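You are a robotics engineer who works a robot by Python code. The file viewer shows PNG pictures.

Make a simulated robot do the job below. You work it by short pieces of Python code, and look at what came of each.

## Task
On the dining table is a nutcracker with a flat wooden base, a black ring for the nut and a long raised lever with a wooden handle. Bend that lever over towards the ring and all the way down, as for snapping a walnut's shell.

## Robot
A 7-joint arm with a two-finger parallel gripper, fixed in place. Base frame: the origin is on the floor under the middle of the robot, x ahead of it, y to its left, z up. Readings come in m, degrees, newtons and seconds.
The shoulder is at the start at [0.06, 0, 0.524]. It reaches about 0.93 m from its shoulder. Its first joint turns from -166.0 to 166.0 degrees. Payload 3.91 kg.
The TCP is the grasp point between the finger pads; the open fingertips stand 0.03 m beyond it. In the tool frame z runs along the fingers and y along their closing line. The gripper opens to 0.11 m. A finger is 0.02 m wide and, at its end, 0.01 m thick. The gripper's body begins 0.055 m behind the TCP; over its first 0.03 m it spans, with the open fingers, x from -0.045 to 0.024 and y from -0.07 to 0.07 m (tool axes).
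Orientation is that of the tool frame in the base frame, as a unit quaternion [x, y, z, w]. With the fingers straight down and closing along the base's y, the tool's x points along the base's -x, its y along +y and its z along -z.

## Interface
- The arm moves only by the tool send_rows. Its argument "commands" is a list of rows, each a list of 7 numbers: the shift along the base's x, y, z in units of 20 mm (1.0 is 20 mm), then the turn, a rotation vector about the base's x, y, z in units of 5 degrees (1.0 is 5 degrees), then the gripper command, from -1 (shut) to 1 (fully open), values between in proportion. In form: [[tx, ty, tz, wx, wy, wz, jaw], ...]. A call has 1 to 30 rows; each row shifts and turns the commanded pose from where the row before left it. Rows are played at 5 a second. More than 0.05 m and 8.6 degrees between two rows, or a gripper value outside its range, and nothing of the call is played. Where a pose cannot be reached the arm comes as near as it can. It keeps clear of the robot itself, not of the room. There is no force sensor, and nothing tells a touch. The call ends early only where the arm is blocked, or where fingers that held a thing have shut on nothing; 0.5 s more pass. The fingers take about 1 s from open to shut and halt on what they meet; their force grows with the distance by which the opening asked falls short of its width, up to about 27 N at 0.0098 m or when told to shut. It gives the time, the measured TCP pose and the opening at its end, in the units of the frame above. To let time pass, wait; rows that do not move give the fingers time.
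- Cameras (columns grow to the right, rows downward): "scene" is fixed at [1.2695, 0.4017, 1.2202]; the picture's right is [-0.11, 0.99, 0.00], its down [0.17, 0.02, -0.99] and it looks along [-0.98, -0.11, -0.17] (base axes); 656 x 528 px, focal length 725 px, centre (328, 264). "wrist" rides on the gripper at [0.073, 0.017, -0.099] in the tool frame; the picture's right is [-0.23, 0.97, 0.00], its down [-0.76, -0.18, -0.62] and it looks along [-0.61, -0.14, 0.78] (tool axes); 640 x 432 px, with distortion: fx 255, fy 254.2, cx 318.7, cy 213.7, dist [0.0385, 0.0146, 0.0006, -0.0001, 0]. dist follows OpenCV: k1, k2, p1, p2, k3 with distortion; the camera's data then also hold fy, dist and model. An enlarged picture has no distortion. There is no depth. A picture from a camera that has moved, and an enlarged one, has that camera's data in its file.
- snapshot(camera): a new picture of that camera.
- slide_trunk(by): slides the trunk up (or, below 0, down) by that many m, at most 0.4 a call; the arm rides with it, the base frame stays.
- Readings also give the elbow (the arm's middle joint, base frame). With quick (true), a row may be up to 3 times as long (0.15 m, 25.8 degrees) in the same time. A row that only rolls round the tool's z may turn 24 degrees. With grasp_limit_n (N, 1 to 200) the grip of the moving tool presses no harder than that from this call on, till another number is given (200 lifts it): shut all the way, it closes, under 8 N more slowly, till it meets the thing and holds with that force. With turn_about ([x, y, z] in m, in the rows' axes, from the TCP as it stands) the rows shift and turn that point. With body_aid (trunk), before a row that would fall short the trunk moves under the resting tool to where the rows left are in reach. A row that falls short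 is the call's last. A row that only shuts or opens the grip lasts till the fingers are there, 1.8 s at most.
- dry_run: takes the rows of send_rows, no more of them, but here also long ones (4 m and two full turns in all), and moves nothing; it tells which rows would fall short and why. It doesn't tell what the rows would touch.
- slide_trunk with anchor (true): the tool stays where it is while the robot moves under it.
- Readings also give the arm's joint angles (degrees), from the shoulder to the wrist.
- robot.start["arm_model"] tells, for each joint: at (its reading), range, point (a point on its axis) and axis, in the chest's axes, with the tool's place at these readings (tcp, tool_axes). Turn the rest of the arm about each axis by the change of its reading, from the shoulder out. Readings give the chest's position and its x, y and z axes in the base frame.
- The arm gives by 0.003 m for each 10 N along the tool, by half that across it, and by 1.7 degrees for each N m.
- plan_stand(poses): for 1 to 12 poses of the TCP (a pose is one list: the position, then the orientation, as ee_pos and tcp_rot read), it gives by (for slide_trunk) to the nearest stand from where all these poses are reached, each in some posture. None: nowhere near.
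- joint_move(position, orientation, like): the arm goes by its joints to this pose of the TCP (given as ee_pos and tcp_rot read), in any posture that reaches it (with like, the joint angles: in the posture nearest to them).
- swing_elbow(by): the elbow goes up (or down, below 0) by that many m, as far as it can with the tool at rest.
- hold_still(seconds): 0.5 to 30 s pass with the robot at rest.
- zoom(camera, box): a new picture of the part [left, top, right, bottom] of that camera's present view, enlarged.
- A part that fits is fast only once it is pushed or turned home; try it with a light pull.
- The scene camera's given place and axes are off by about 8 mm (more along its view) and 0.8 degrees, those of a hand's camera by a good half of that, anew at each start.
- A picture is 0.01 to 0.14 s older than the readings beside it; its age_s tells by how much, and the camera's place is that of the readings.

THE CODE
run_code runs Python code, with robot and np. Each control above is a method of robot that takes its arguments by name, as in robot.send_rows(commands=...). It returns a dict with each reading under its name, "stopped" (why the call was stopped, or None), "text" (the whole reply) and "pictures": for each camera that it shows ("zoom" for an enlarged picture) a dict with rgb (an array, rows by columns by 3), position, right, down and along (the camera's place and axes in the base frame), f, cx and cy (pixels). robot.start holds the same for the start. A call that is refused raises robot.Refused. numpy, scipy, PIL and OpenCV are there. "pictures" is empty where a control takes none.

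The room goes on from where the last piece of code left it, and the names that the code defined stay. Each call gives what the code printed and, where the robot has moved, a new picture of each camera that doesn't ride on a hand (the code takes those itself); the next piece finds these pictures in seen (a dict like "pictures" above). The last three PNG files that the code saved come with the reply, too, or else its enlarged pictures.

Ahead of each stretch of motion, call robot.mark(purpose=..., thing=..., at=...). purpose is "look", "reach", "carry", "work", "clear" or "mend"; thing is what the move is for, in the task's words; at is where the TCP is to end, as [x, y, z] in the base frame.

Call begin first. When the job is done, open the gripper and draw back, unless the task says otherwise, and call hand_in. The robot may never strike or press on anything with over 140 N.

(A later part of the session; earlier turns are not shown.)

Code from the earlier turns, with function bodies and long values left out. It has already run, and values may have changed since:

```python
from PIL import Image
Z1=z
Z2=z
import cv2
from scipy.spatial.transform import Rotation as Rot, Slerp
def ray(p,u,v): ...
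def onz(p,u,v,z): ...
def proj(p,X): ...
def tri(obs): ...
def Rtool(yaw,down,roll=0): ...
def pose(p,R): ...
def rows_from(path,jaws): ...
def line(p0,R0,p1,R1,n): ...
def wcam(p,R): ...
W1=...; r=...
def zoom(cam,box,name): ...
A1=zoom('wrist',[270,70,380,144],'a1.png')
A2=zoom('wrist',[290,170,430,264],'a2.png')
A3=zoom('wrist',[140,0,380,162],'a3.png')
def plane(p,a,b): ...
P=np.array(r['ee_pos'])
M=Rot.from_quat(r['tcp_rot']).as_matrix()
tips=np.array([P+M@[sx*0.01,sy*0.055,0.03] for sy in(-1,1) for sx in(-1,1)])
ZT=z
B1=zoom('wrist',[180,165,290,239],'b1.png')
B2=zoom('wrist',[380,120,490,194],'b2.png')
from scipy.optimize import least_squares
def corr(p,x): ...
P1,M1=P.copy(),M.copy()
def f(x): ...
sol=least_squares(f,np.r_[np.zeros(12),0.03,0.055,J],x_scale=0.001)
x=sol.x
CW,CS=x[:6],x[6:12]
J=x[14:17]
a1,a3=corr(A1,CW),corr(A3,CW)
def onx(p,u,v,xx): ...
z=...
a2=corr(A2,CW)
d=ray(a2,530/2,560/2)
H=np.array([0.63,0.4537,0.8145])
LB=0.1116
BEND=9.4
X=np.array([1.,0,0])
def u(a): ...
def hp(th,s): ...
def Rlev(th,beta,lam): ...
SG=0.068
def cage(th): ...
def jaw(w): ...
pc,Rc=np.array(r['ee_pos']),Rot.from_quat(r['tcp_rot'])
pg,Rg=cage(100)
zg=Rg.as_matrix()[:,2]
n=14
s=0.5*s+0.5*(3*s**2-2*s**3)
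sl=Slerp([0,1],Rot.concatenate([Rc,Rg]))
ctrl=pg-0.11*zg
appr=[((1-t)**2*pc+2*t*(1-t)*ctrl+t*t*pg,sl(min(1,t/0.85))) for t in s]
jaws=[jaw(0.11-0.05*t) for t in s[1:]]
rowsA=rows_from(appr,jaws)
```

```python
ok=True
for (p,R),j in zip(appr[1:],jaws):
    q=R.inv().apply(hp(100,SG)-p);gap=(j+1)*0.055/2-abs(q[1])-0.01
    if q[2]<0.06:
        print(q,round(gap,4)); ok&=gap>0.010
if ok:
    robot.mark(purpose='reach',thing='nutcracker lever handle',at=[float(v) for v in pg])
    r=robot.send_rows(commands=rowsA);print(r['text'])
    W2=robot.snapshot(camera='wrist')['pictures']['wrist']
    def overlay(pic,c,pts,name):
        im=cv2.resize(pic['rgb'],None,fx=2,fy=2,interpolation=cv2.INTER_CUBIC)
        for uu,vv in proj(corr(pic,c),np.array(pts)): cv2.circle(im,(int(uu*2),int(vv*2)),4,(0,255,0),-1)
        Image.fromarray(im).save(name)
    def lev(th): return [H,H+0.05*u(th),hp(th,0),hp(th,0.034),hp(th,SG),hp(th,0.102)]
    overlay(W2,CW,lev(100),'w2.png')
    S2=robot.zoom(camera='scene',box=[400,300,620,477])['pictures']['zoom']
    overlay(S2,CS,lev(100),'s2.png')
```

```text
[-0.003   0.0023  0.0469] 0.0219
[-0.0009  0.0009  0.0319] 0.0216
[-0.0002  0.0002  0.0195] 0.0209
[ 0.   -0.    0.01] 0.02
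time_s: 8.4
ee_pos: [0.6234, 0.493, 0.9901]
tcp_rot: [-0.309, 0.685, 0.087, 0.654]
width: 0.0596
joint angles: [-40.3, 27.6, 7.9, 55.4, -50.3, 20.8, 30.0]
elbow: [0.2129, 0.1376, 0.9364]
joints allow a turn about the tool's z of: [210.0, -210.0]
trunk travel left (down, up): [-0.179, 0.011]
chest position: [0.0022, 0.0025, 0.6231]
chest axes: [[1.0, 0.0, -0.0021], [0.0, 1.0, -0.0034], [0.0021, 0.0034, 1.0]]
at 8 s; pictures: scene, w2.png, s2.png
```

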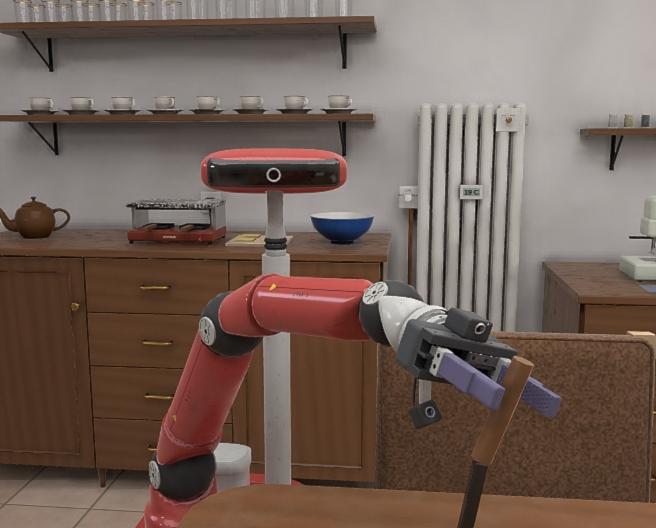

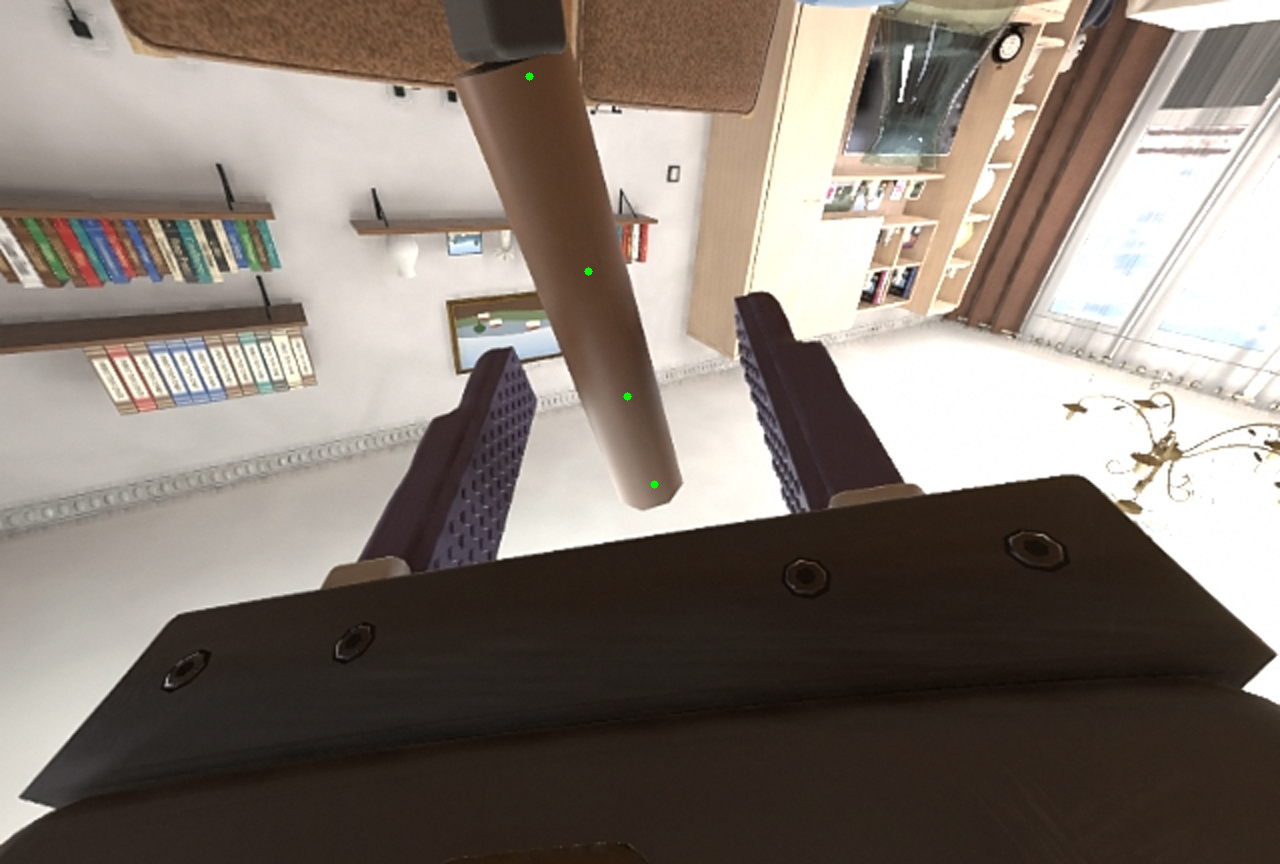

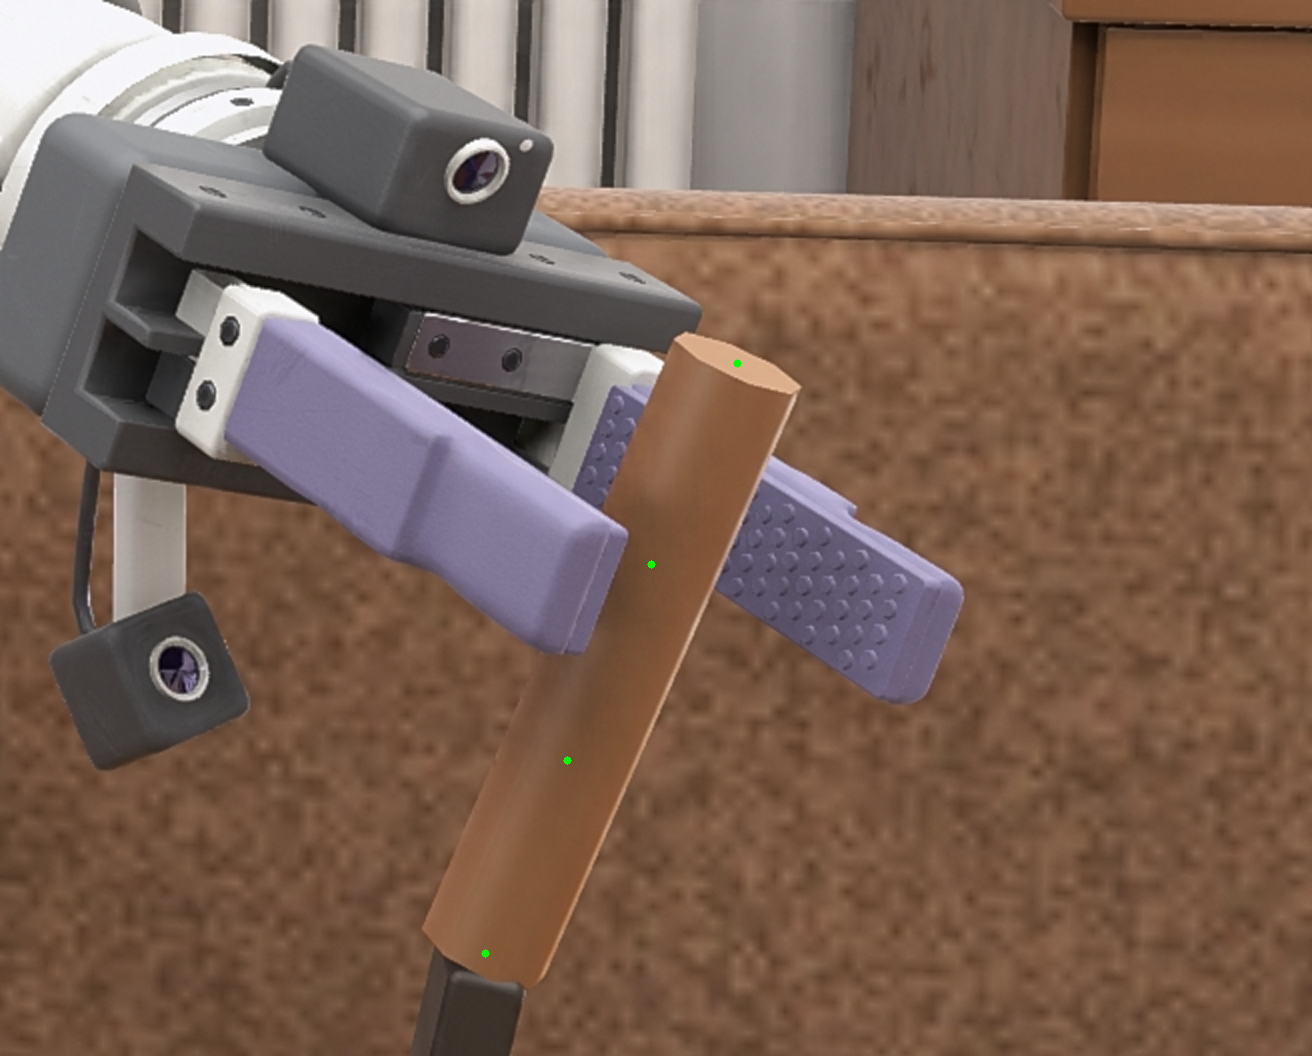

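```python
def cur(): return np.array(r['ee_pos']),Rot.from_quat(r['tcp_rot'])
ths=[100,100,98]+list(np.linspace(94,52,11))+[50]
path=[cur()]+[cage(t) for t in ths]
JC=jaw(0.025)
rows=rows_from(path,[jaw(0.035)]+[JC]*(len(ths)-1))
print(max(np.linalg.norm(q[3:6])*5 for q in rows))
robot.mark(purpose='work',thing='nutcracker lever',at=[float(v) for v in path[-1][0]])
r=robot.send_rows(commands=rows);print(r['text'],path[-1][0])
W3=robot.snapshot(camera='wrist')['pictures']['wrist'];overlay(W3,CW,lev(50),'w3.png')
S3=robot.zoom(camera='scene',box=[230,351,450,528])['pictures']['zoom'];overlay(S3,CS,lev(50),'s3.png')
```

```text
5.720689252858319
time_s: 12.1
ee_pos: [0.6193, 0.346, 0.9631]
tcp_rot: [0.209, 0.801, 0.178, 0.532]
width: 0.0247
joint angles: [-50.7, 18.7, -13.0, 65.5, -45.6, 44.1, 88.1]
elbow: [0.1651, 0.1143, 0.9668]
joints allow a turn about the tool's z of: [90.0, -260.0]
trunk travel left (down, up): [-0.179, 0.011]
chest position: [0.0019, 0.0021, 0.6231]
chest axes: [[1.0, 0.0, -0.0017], [0.0, 1.0, -0.0028], [0.0017, 0.0028, 1.0]] [0.6207 0.3467 0.9622]
at 12 s; pictures: scene, w3.png, s3.png
```

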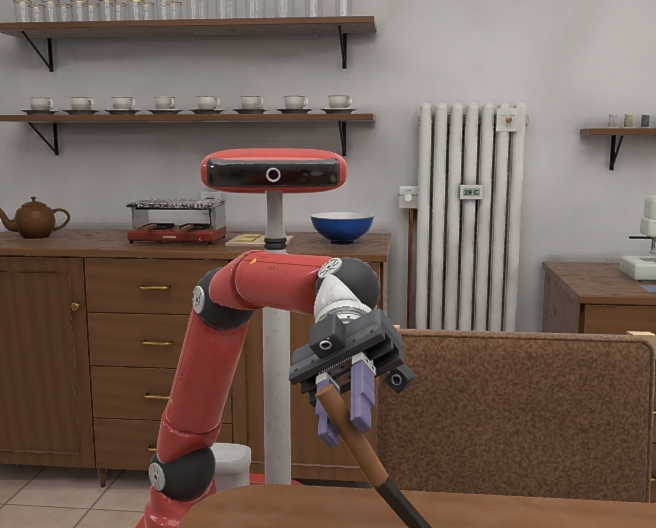

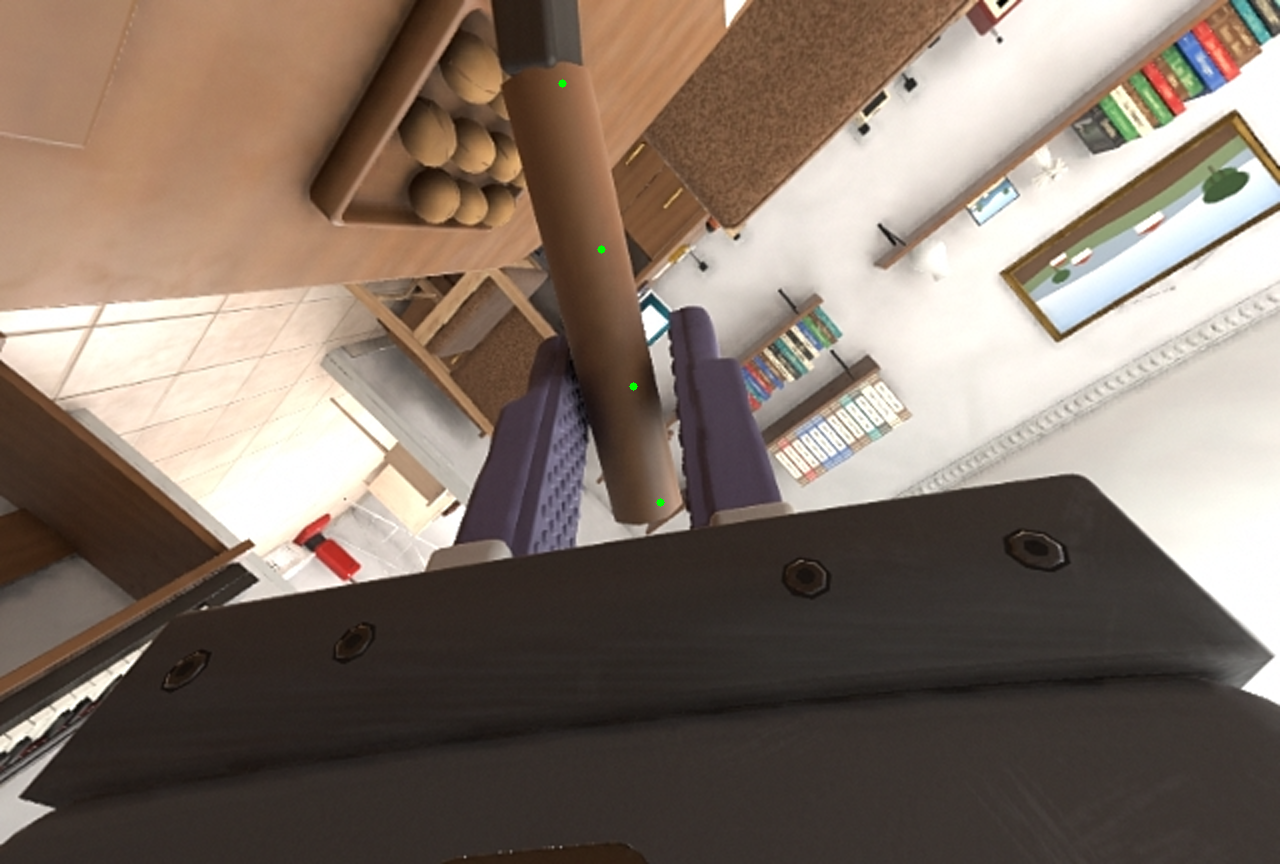

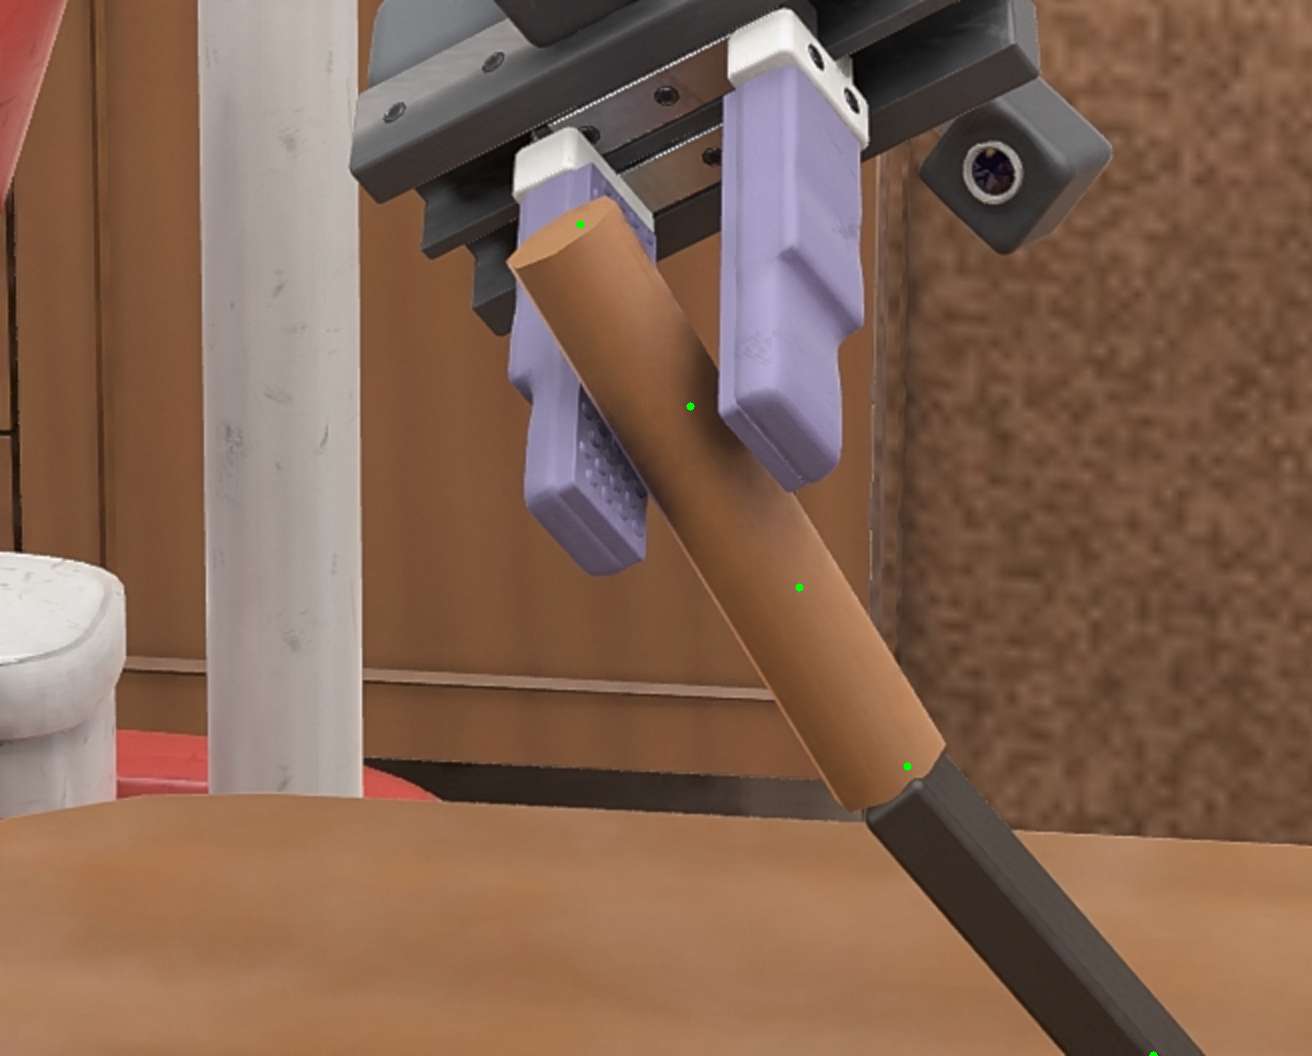

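```python
cb,res=tri([(corr(W3,CW),83/2,148/2),(a3,62/2,398/2)]);print('base corner',cb,res)
ths=[48]+list(np.linspace(44,4,11))+[1,-1]
path=[cur()]+[cage(t) for t in ths]
rows=rows_from(path,[JC]*len(ths))
pe,Re=path[-1]
low=min((pe+Re.apply([a,-0.0235,0.03]))[2] for a in(-0.01,0.01));print('lowest finger',low)
d=robot.dry_run(commands=rows);print(d['text'])
if low-cb[2]>0.008 and 'every row is in reach' in d['text']:
    robot.mark(purpose='work',thing='nutcracker lever',at=[float(v) for v in pe])
    r=robot.send_rows(commands=rows);print(r['text'],pe)
    W4=robot.snapshot(camera='wrist')['pictures']['wrist'];overlay(W4,CW,lev(-1)[1:]+[cb],'w4.png')
```

```text
base corner [0.6724 0.2396 0.7729] [0.0015, 0.0015]
lowest finger 0.79036313794679
every row is in reach
time_s: 15.4
ee_pos: [0.6228, 0.27, 0.8275]
tcp_rot: [0.569, 0.732, 0.357, 0.113]
width: 0.0247
joint angles: [-25.3, 15.1, -3.2, 80.9, 14.0, 41.2, 91.4]
elbow: [0.1832, 0.0555, 0.976]
joints allow a turn about the tool's z of: [90.0, -310.0]
trunk travel left (down, up): [-0.179, 0.011]
chest position: [0.0016, 0.0009, 0.6237]
chest axes: [[1.0, 0.0, -0.002], [0.0, 1.0, -0.0021], [0.002, 0.0021, 1.0]] [0.6243 0.2709 0.8297]
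at 15 s; pictures: scene, w4.png
```

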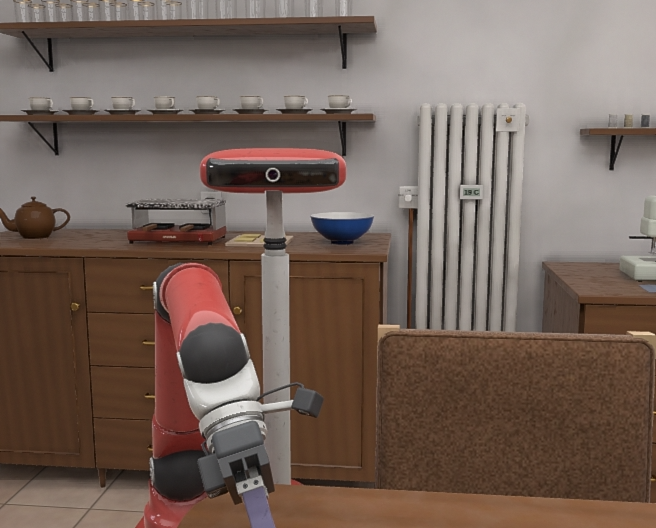

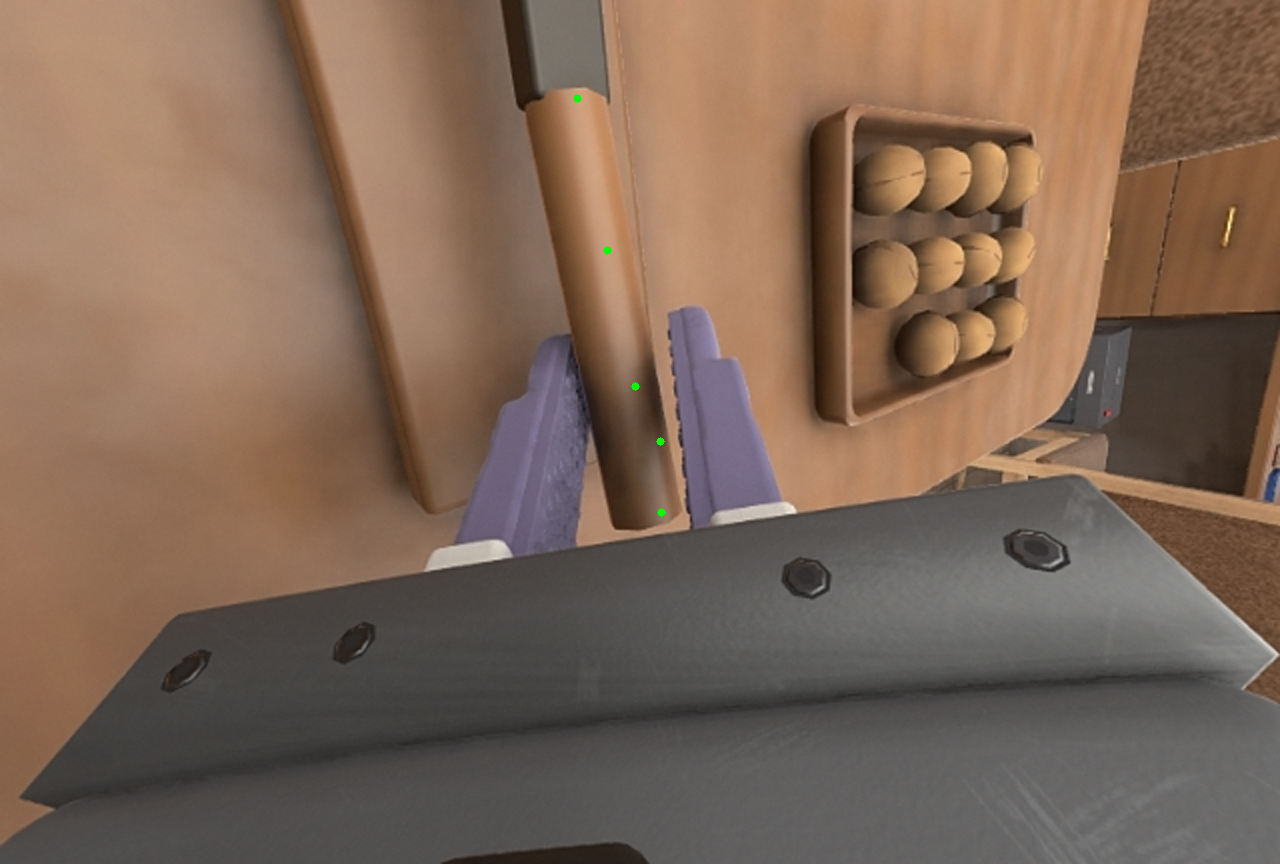

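```python
def fit_th(pic,uvs):
    c=corr(pic,CW)
    def e(x):
        q=proj(c,np.array([hp(x[0],s) for s in np.linspace(-0.01,0.11,400)]))
        return [np.min(np.linalg.norm(q-np.array(uv),axis=1)) for uv in uvs]
    g=np.arange(-20,10,0.1);v=[np.sum(np.square(e([t]))) for t in g];i=int(np.argmin(v));return round(g[i],1),np.round(e([g[i]]),1)
print('angle now',fit_th(W4,[(568/2,110/2),(646/2,515/2)]))
TH=-4.0
Rp=Rlev(TH,-75,25)
def press(th,lift=0.0,s=0.068):
    n=u(TH+BEND+90);b=np.radians(-75);m=-(np.cos(b)*X+np.sin(b)*n)
    return hp(th,s)+0.01*m-Rp.apply([-0.01,-0.002,0.03])+[0,0,lift]
pa=press(TH,0.009)
p0,R0=cur();hc=hp(TH,SG)
q0=R0.inv().apply(hc-p0);q1=Rp.inv().apply(hc-pa);print(q0,q1,pa,Rp.as_matrix()[:,2])
sl=Slerp([0,1],Rot.concatenate([R0,Rp]))
ts=[0,0.1,0.27,0.48,0.7,0.9,1.0]
path=[(hc-sl(t).apply(q0*(1-t)+q1*t),sl(t)) for t in ts]
rows=rows_from(path,[jaw(0.033)]*6)+[[0,0,0,0,0,0,-1]]
d=robot.dry_run(commands=rows+[[0,0,-2,0,0,0,-1]]);print(d['text'])
if 'every row is in reach' in d['text']:
    robot.mark(purpose='reach',thing='top of the nutcracker lever handle',at=[float(v) for v in pa])
    r=robot.send_rows(commands=rows);print(r['text'])
    W5=robot.snapshot(camera='wrist')['pictures']['wrist'];overlay(W5,CW,lev(TH)[1:]+[cb],'w5.png')
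```

```text
angle now (np.float64(-3.2), array([0.6, 0.4]))
[-0.0015 -0.0035  0.0163] [-0.0171 -0.0043  0.0473] [0.6212 0.2749 0.8628] [ 0.2346  0.3384 -0.9113]
every row is in reach
time_s: 17.7
ee_pos: [0.6227, 0.2756, 0.864]
tcp_rot: [0.667, 0.715, 0.206, -0.03]
width: 0.0001
joint angles: [-23.8, 31.9, -4.6, 42.1, 16.0, 85.8, 108.0]
elbow: [0.2713, 0.0907, 0.9228]
joints allow a turn about the tool's z of: [70.0, -290.0]
trunk travel left (down, up): [-0.179, 0.011]
chest position: [0.002, 0.0011, 0.6237]
chest axes: [[1.0, 0.0, -0.0026], [0.0, 1.0, -0.0024], [0.0026, 0.0024, 1.0]]
at 18 s; pictures: scene, w5.png
```

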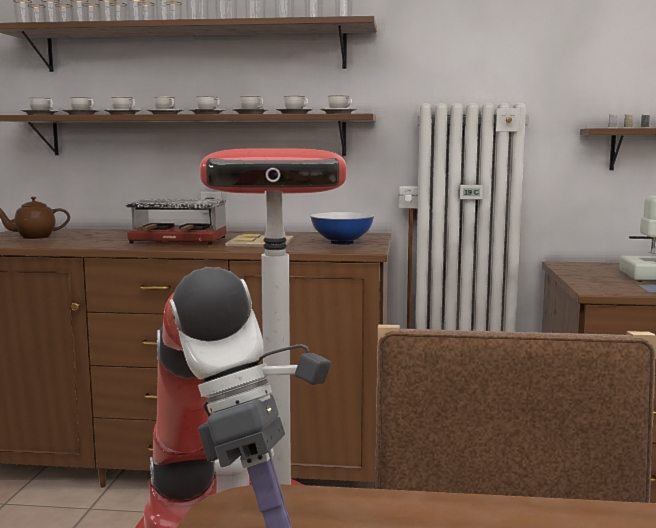

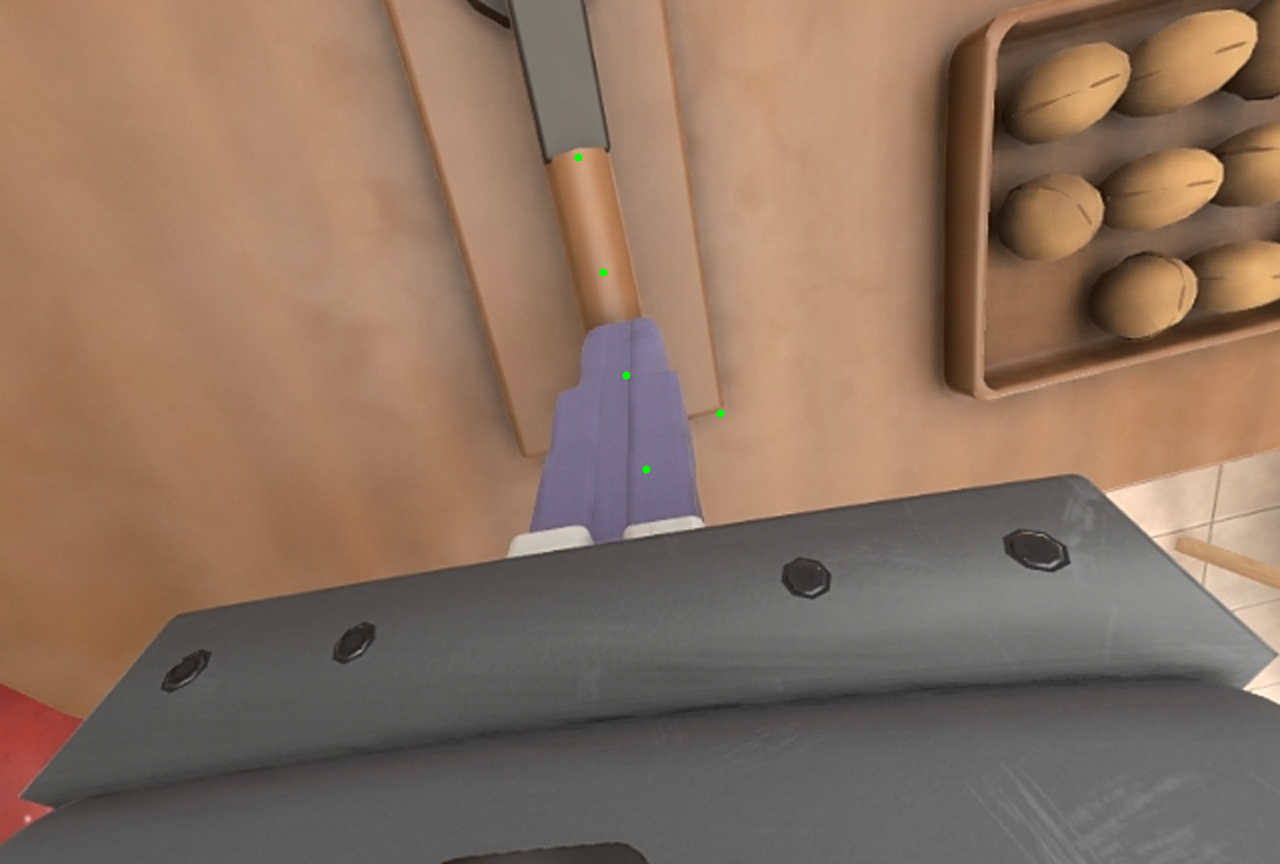

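```python
pa0,_=cur()
steps=[0.004,0.004,0.004,0.004,0.003,0.003,0.002]
rows=[[-0.0005/0.02 if i<2 else 0,0,-s/0.02,0,0,0,-1] for i,s in enumerate(steps)]
cmd=pa0+[-0.001,0,-sum(steps)]
robot.mark(purpose='work',thing='nutcracker lever',at=[float(v) for v in cmd])
r=robot.send_rows(commands=rows);print(r['text'],cmd)
print({t:round(press(t)[2],4) for t in range(-2,-15,-1)})
W6=robot.snapshot(camera='wrist')['pictures']['wrist'];overlay(W6,CW,lev(TH)[1:]+[cb],'w6.png')
C6=zoom('wrist',[190,0,370,122],'c6.png')
```

```text
time_s: 19.4
ee_pos: [0.6206, 0.2745, 0.852]
tcp_rot: [0.665, 0.714, 0.219, -0.026]
width: 0.0001
joint angles: [-23.8, 29.1, -4.5, 49.8, 16.3, 79.8, 106.4]
elbow: [0.2576, 0.0859, 0.9329]
joints allow a turn about the tool's z of: [70.0, -300.0]
trunk travel left (down, up): [-0.179, 0.011]
chest position: [0.0002, 0.001, 0.6241]
chest axes: [[1.0, 0.0, -0.0005], [0.0, 1.0, -0.0016], [0.0005, 0.0016, 1.0]] [0.6217 0.2756 0.84  ]
{-2: np.float64(0.86), -3: np.float64(0.8569), -4: np.float64(0.8538), -5: np.float64(0.8507), -6: np.float64(0.8475), -7: np.float64(0.8444), -8: np.float64(0.8413), -9: np.float64(0.8382), -10: np.float64(0.8351), -11: np.float64(0.832), -12: np.float64(0.8289), -13: np.float64(0.8258), -14: np.float64(0.8227)}
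c6.png (435, 640, 3) {'position': array([0.6039, 0.3094, 0.9694]), 'right': array([ 0.9619, -0.1919,  0.1944]), 'down': array([-0.2396, -0.9347,  0.2625]), 'along': array([ 0.1313, -0.299 , -0.9451]), 'f': 919.0, 'cx': 456.2, 'cy': 755.0, 'age_s': 0.033}
at 19 s; pictures: scene, w6.png, c6.png
```

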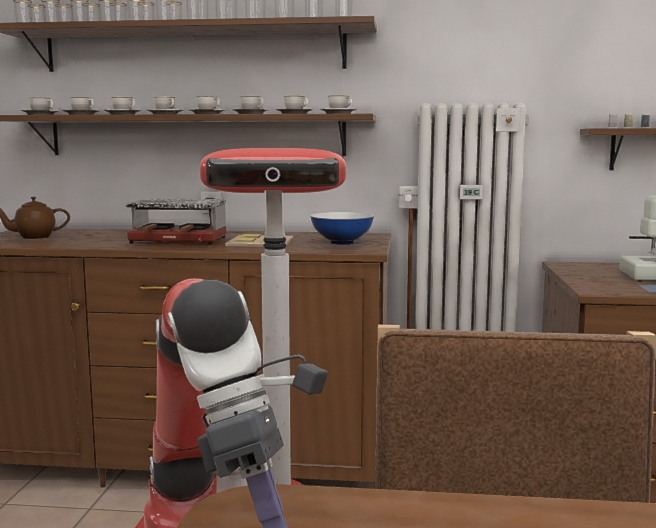

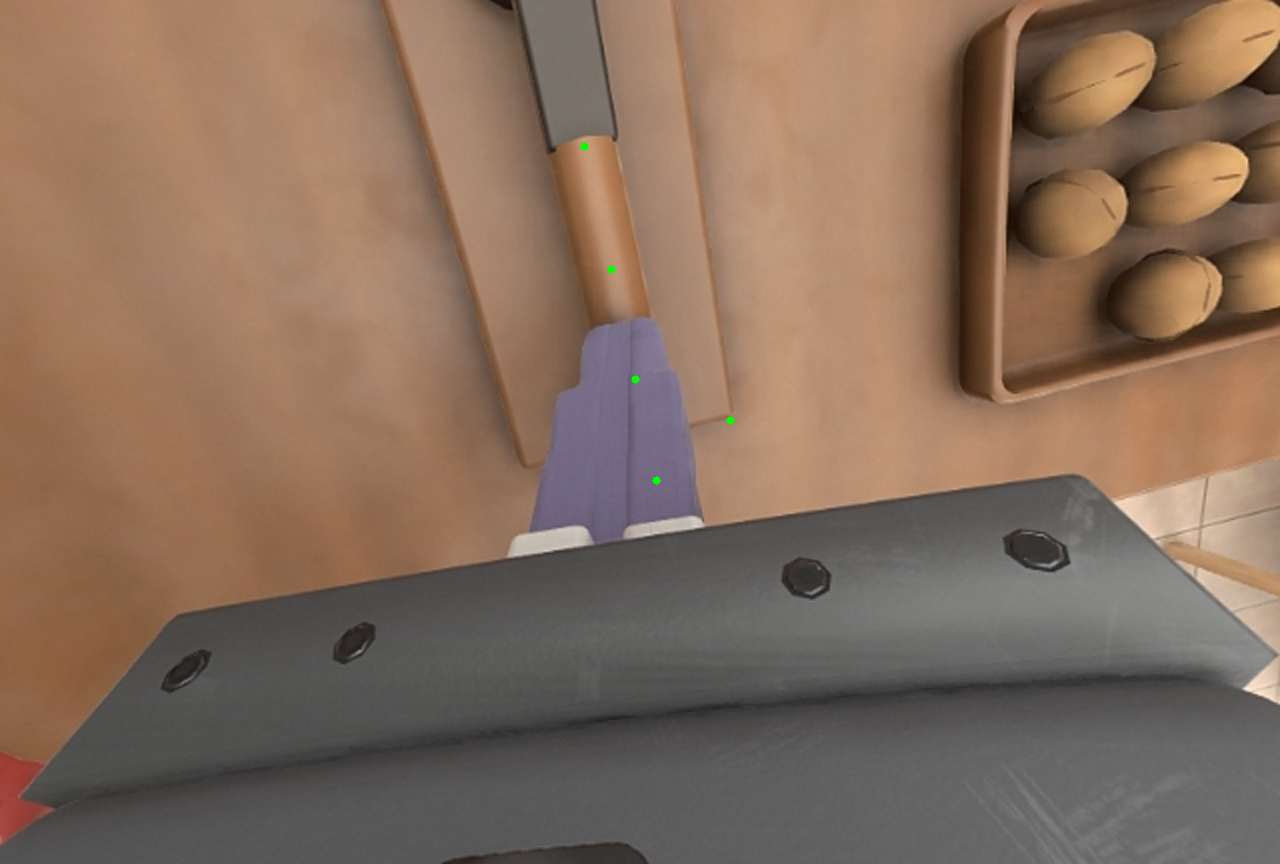

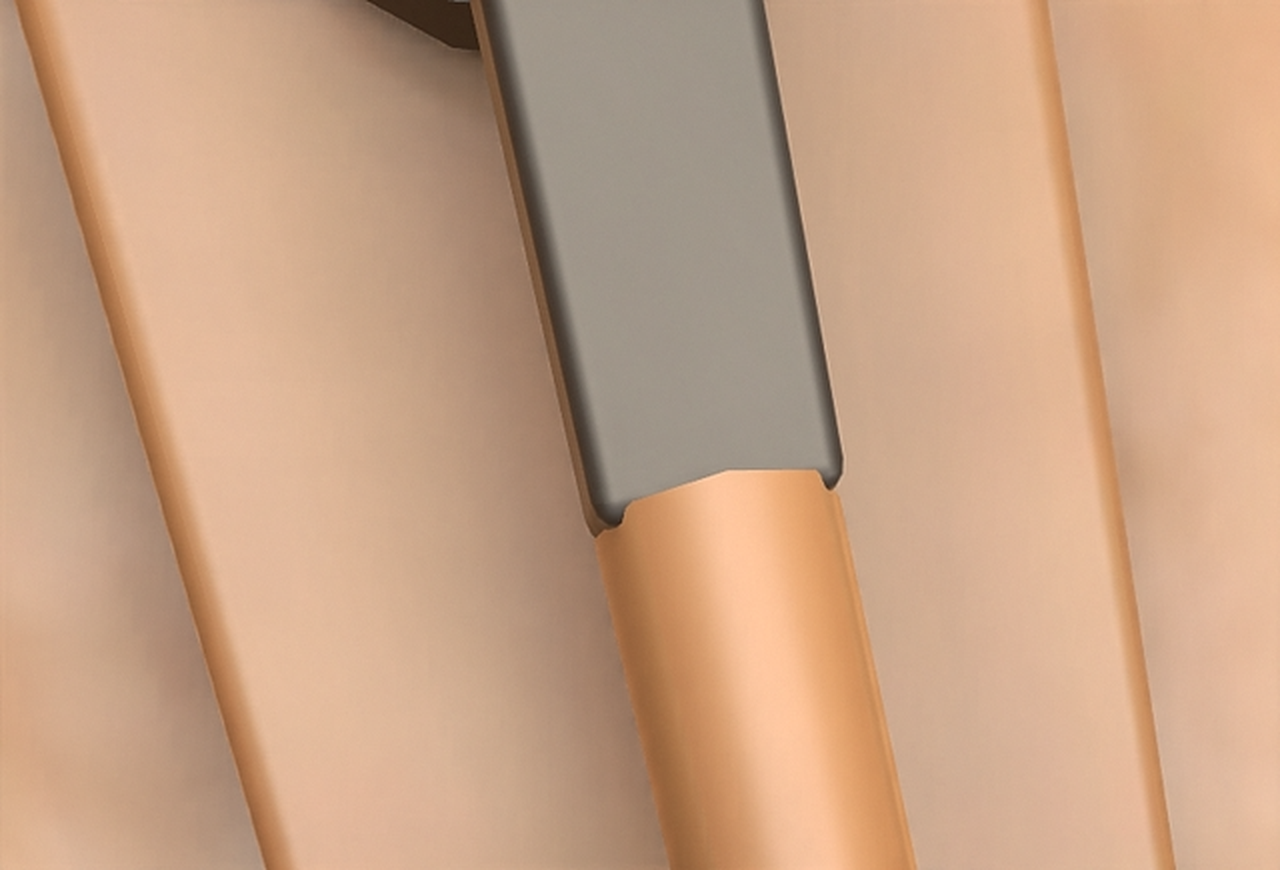

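```python
steps=[0.002,0.002,0.002,0.0015]
rows=[[0.0002/0.02,0.0002/0.02,-s/0.02,0,0,0,-1] for s in steps]
cmd=cmd+[0.0008,0.0008,-sum(steps)]
robot.mark(purpose='work',thing='nutcracker lever',at=[float(v) for v in cmd])
r=robot.send_rows(commands=rows);print(r['text'],cmd)
W7=robot.snapshot(camera='wrist')['pictures']['wrist'];overlay(W7,CW,lev(TH)[1:]+[cb],'w7.png')
```

```text
time_s: 20.4
ee_pos: [0.6199, 0.2737, 0.8503]
tcp_rot: [0.664, 0.713, 0.223, -0.023]
width: 0.0001
joint angles: [-24.1, 28.7, -4.6, 50.8, 16.1, 78.7, 106.3]
elbow: [0.2564, 0.083, 0.9373]
joints allow a turn about the tool's z of: [70.0, -300.0]
trunk travel left (down, up): [-0.179, 0.011]
chest position: [0.0005, -0.0, 0.6235]
chest axes: [[1.0, -0.0002, 0.0007], [0.0002, 1.0, -0.0006], [-0.0007, 0.0006, 1.0]] [0.6225 0.2764 0.8325]
at 20 s; pictures: scene, w7.png
```

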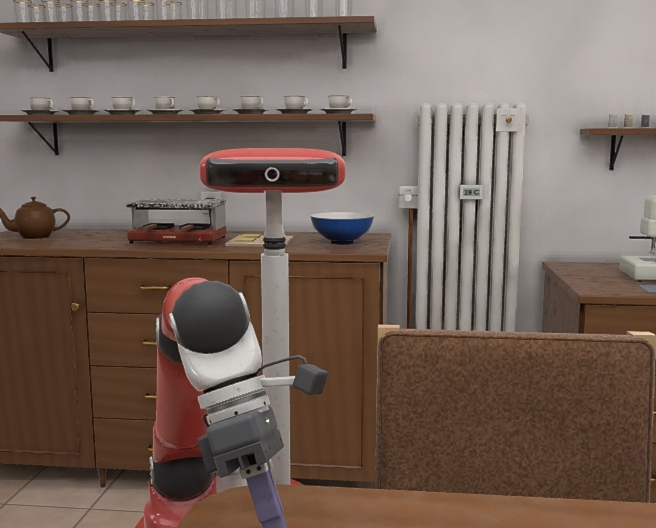

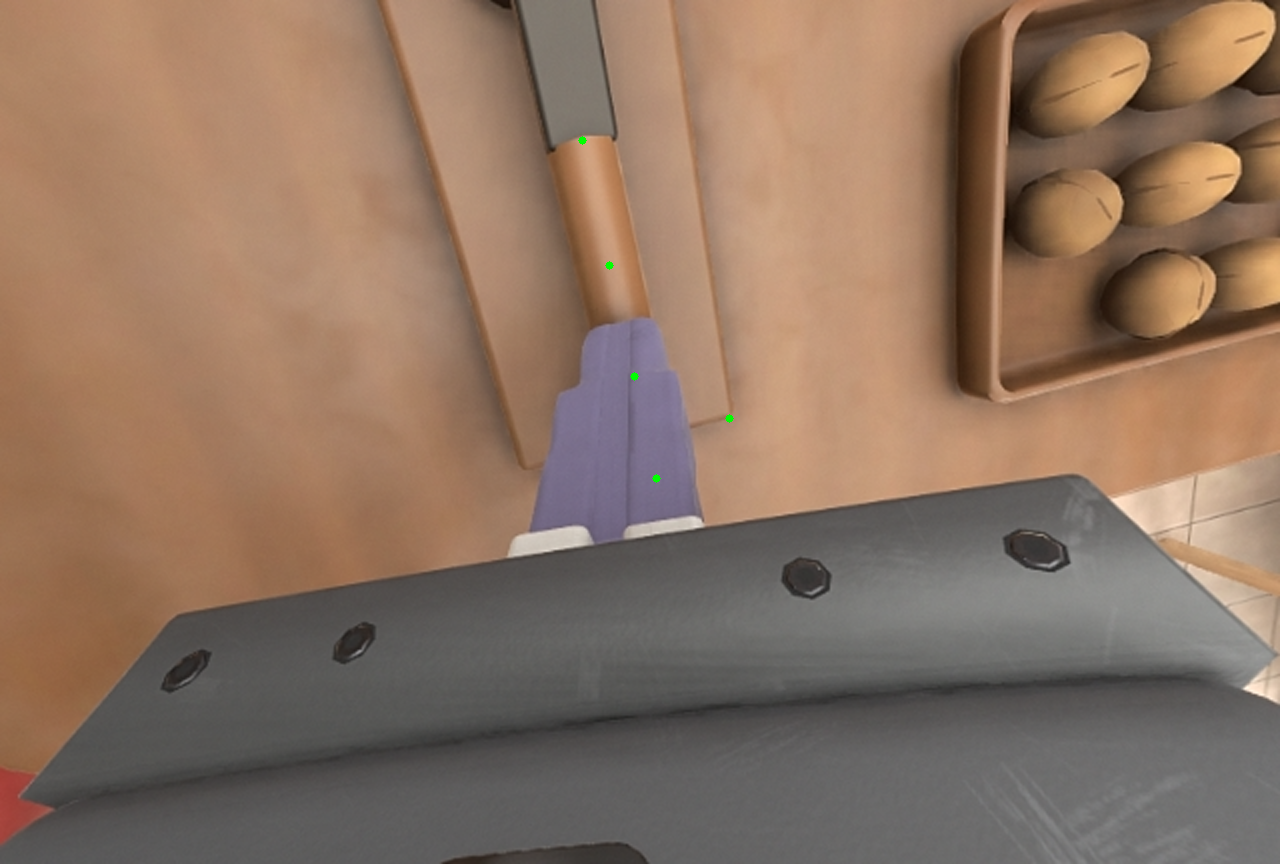

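```python
robot.mark(purpose='work',thing='nutcracker lever',at=[0.6215,0.275,0.833])
for k in range(2):
    zb=r['ee_pos'][2]
    rows=[[0.0001/0.02,0.0001/0.02,-0.0016/0.02,0,0,0,-1]]*2
    cmd=cmd+[0.0002,0.0002,-0.0032]
    r=robot.send_rows(commands=rows);print(r['stopped'],r['ee_pos'],cmd,r['chest axes'][0])
    if r['stopped'] or abs(zb-r['ee_pos'][2])>0.003: break
W8=robot.snapshot(camera='wrist')['pictures']['wrist'];overlay(W8,CW,lev(TH)[1:]+[cb],'w8.png')
```

```text
None [0.6197, 0.2737, 0.8498] [0.6227 0.2766 0.8293] [1.0, 0.0, 0.001]
None [0.6184, 0.2739, 0.8504] [0.6229 0.2768 0.8261] [1.0, 0.0, 0.0014]
at 22 s; pictures: scene, w8.png
```

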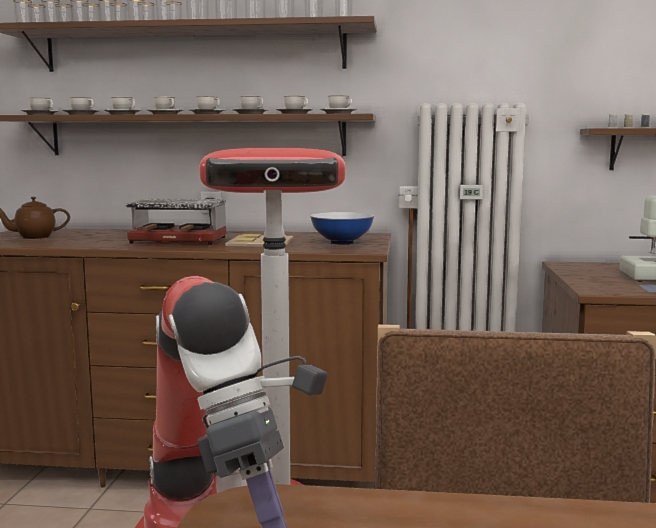

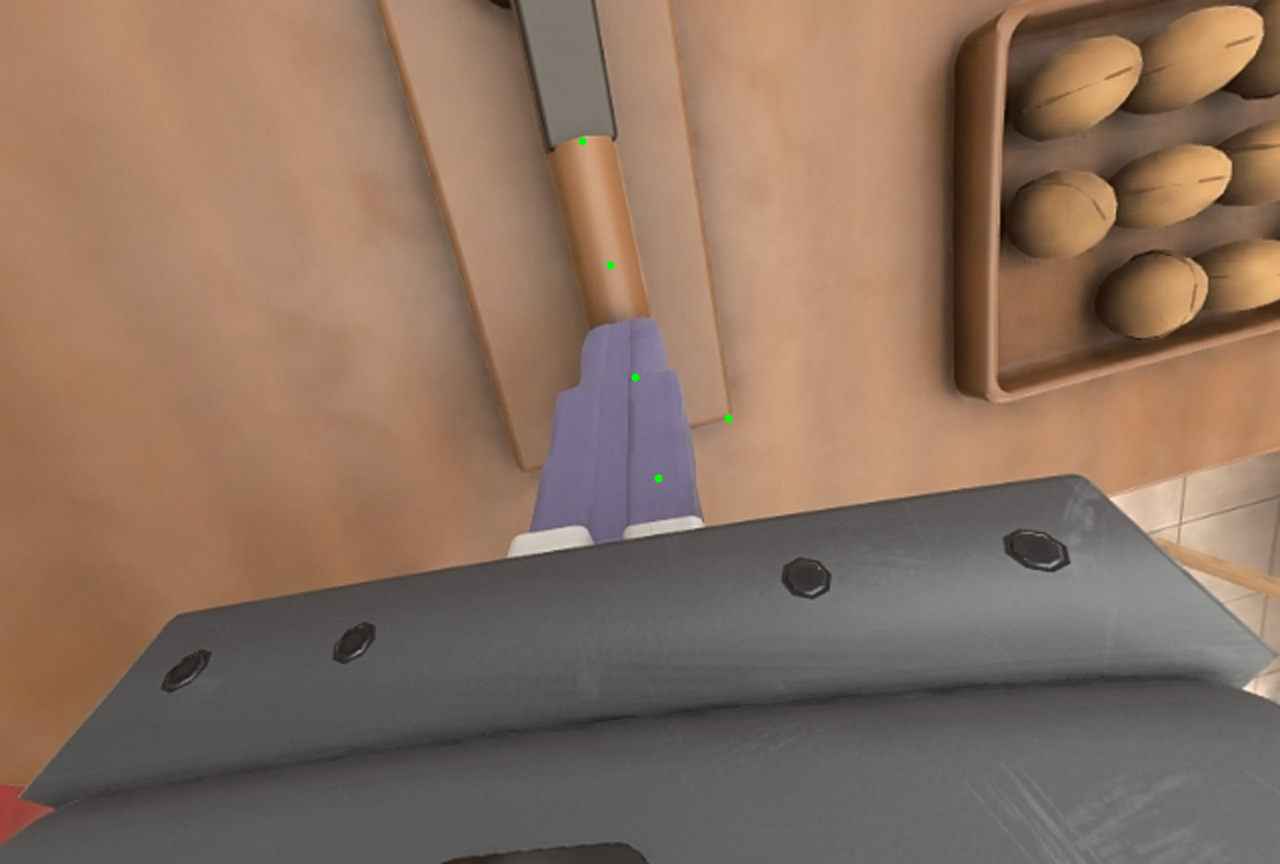

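```python
for k in range(3):
    zb=r['ee_pos'][2]
    rows=[[0.0001/0.02,0.0,-0.0018/0.02,0,0,0,-1]]*2
    cmd=cmd+[0.0002,0.0,-0.0036]
    r=robot.send_rows(commands=rows);print(r['stopped'],r['ee_pos'],r['tcp_rot'],cmd,r['chest axes'][0])
    if r['stopped'] or abs(zb-r['ee_pos'][2])>0.003: break
print(r['text'])
W9=robot.snapshot(camera='wrist')['pictures']['wrist'];overlay(W9,CW,lev(TH)[1:]+[cb],'w9.png')
```

```text
None [0.6183, 0.2737, 0.8499] [0.661, 0.714, 0.231, -0.02] [0.6231 0.2768 0.8225] [1.0, 0.0002, 0.002]
None [0.6199, 0.2739, 0.8487] [0.661, 0.713, 0.233, -0.02] [0.6233 0.2768 0.8189] [1.0, -0.0001, 0.0027]
None [0.6197, 0.2738, 0.8482] [0.661, 0.712, 0.236, -0.018] [0.6235 0.2768 0.8153] [1.0, 0.0, 0.0032]
time_s: 23.8
ee_pos: [0.6197, 0.2738, 0.8482]
tcp_rot: [0.661, 0.712, 0.236, -0.018]
width: 0.0001
joint angles: [-24.1, 27.5, -4.5, 53.9, 16.3, 75.4, 105.3]
elbow: [0.2532, 0.0818, 0.94]
joints allow a turn about the tool's z of: [70.0, -300.0]
trunk travel left (down, up): [-0.179, 0.011]
chest position: [-0.0019, -0.0004, 0.6236]
chest axes: [[1.0, 0.0, 0.0032], [0.0, 1.0, 0.0003], [-0.0032, -0.0003, 1.0]]
at 24 s; pictures: scene, w9.png
```

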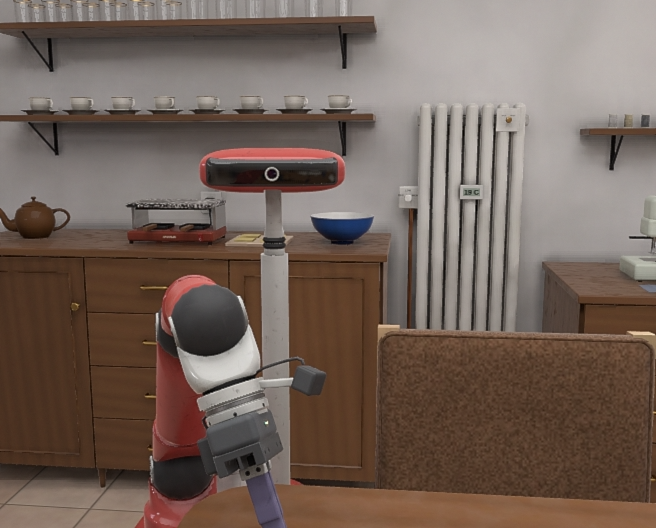

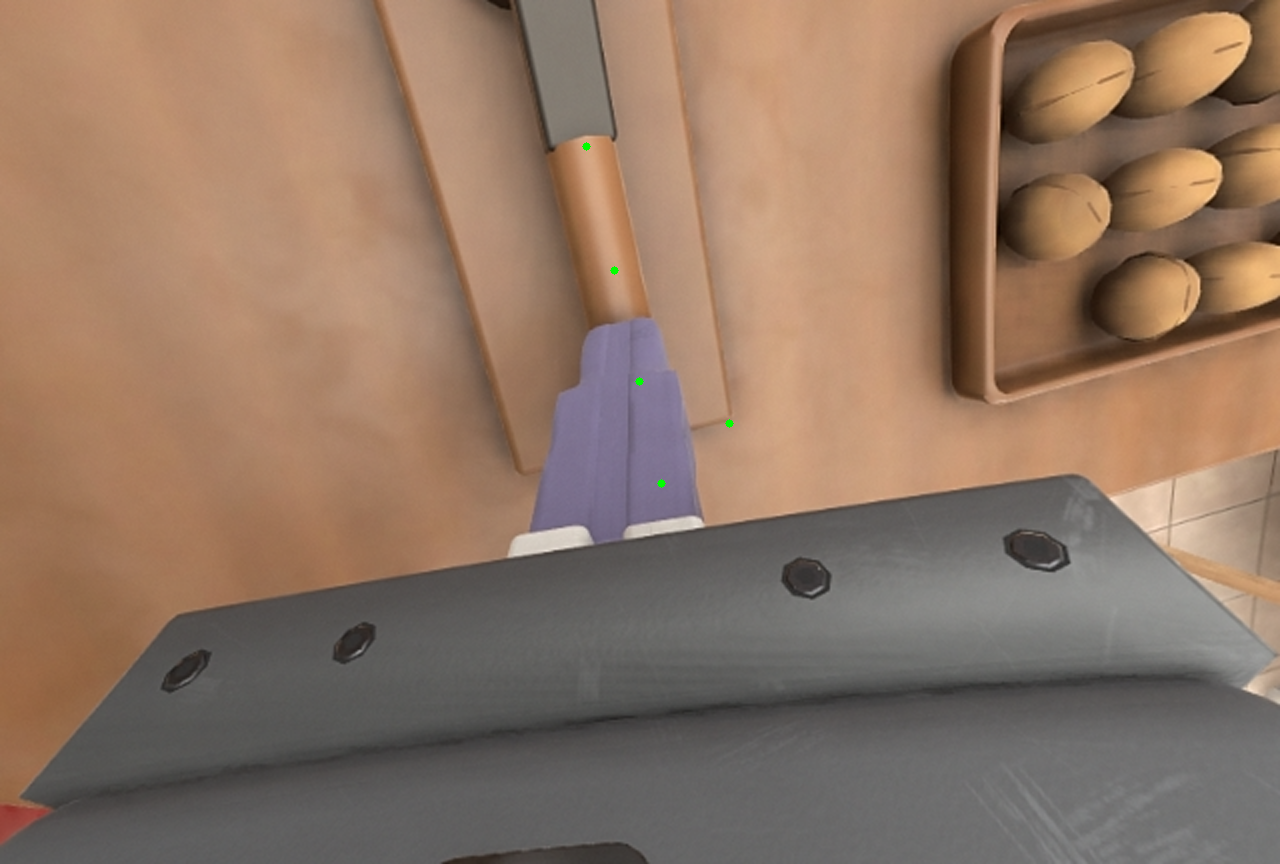

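```python
AM=robot.start['arm_model']
def fk(q,chest=None):
    Rm=np.eye(3);t=np.zeros(3);pts=[];axs=[]
    for qi,a0,pt,ax in zip(q,AM['at'],AM['point'],AM['axis']):
        pt=np.array(pt);ax=np.array(ax)/np.linalg.norm(ax);pts.append(Rm@pt+t);axs.append(Rm@ax)
        Q=Rot.from_rotvec(ax*np.radians(qi-a0)).as_matrix();t=Rm@(pt-Q@pt)+t;Rm=Rm@Q
    return Rm@AM['tcp']+t,Rot.from_matrix(Rm@np.array(AM['tool_axes']).T),np.array(pts),np.array(axs)
qfree=np.array([-23.8, 31.9, -4.6, 42.1, 16.0, 85.8, 108.0]);pf,Rf,_,_=fk(qfree)
def ik(p,R,q0):
    return least_squares(lambda q:np.r_[(fk(q)[0]-p)*1000,(fk(q)[1]*R.inv()).as_rotvec()*300,(q[2]-q0[2])*0.1],q0).x
qc=ik(pf+(cmd-pa0),Rf,qfree);qm=np.array(r['joint angles']);print('cmd',qc,'give',qm-qc)
def jac(q,ext=0):
    p,R,pts,axs=fk(q);p=p+R.apply([0,0,ext]);return np.cross(axs,p-pts).T
Jm=jac(qm,0.03);print(Jm);print('start',jac(np.array(AM['at'])))
for name,Wk,uv in [('free',W5,[(581,165),(612,310)]),('now',W9,[(586,155),(619,310)])]:
    print(name,fit_th(Wk,[(a/2,b/2) for a,b in uv]))
p,R=cur();print('tip edge',p+R.apply([-0.01,0,0.03]))
c=ray(a1,431/2,390/2);print('nut',onx(a1,431/2,390/2,0.63))
Cn=onx(a1,431/2,390/2,0.63);dist=np.linalg.norm(Cn-a1['position'])
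for uv in [(291,400),(572,370),(410,549),(490,530),(330,500),(540,480),(330,290),(540,280)]:
    print(uv,round(dist*np.linalg.norm(np.cross(c,ray(a1,uv[0]/2,uv[1]/2))),4))
```

```text
cmd [-24.3927  28.5682  -4.6     56.0645  16.1062  75.4805 105.4237] give [ 0.2927 -1.0682  0.1    -2.1645  0.1938 -0.0805 -0.1237]
[[ 0.2846  0.1791 -0.2156 -0.1041 -0.0849 -0.2075  0.    ]
 [-0.5705  0.0806  0.4237 -0.0542  0.2036 -0.0617  0.0001]
 [-0.0004 -0.6366  0.0126 -0.4273  0.0554 -0.0914  0.    ]]
start [[ 0.0632  0.3083 -0.0635 -0.0611 -0.0354 -0.2016 -0.0001]
 [-0.3833 -0.007   0.3533 -0.005   0.1916 -0.0372  0.    ]
 [-0.0004 -0.3811  0.0071 -0.3168  0.0003 -0.0004 -0.    ]]
free (np.float64(-3.5), array([0.3, 0.2]))
now (np.float64(-6.3), array([0.1, 0.2]))
tip edge [0.6295 0.2753 0.8182]
nut [0.63   0.4092 0.7886]
(291, 400) 0.0164
(572, 370) 0.0166
(410, 549) 0.0176
(490, 530) 0.0167
(330, 500) 0.017
(540, 480) 0.016
(330, 290) 0.0156
(540, 280) 0.0173
at 24 s; pictures: none, as the robot has not moved
```

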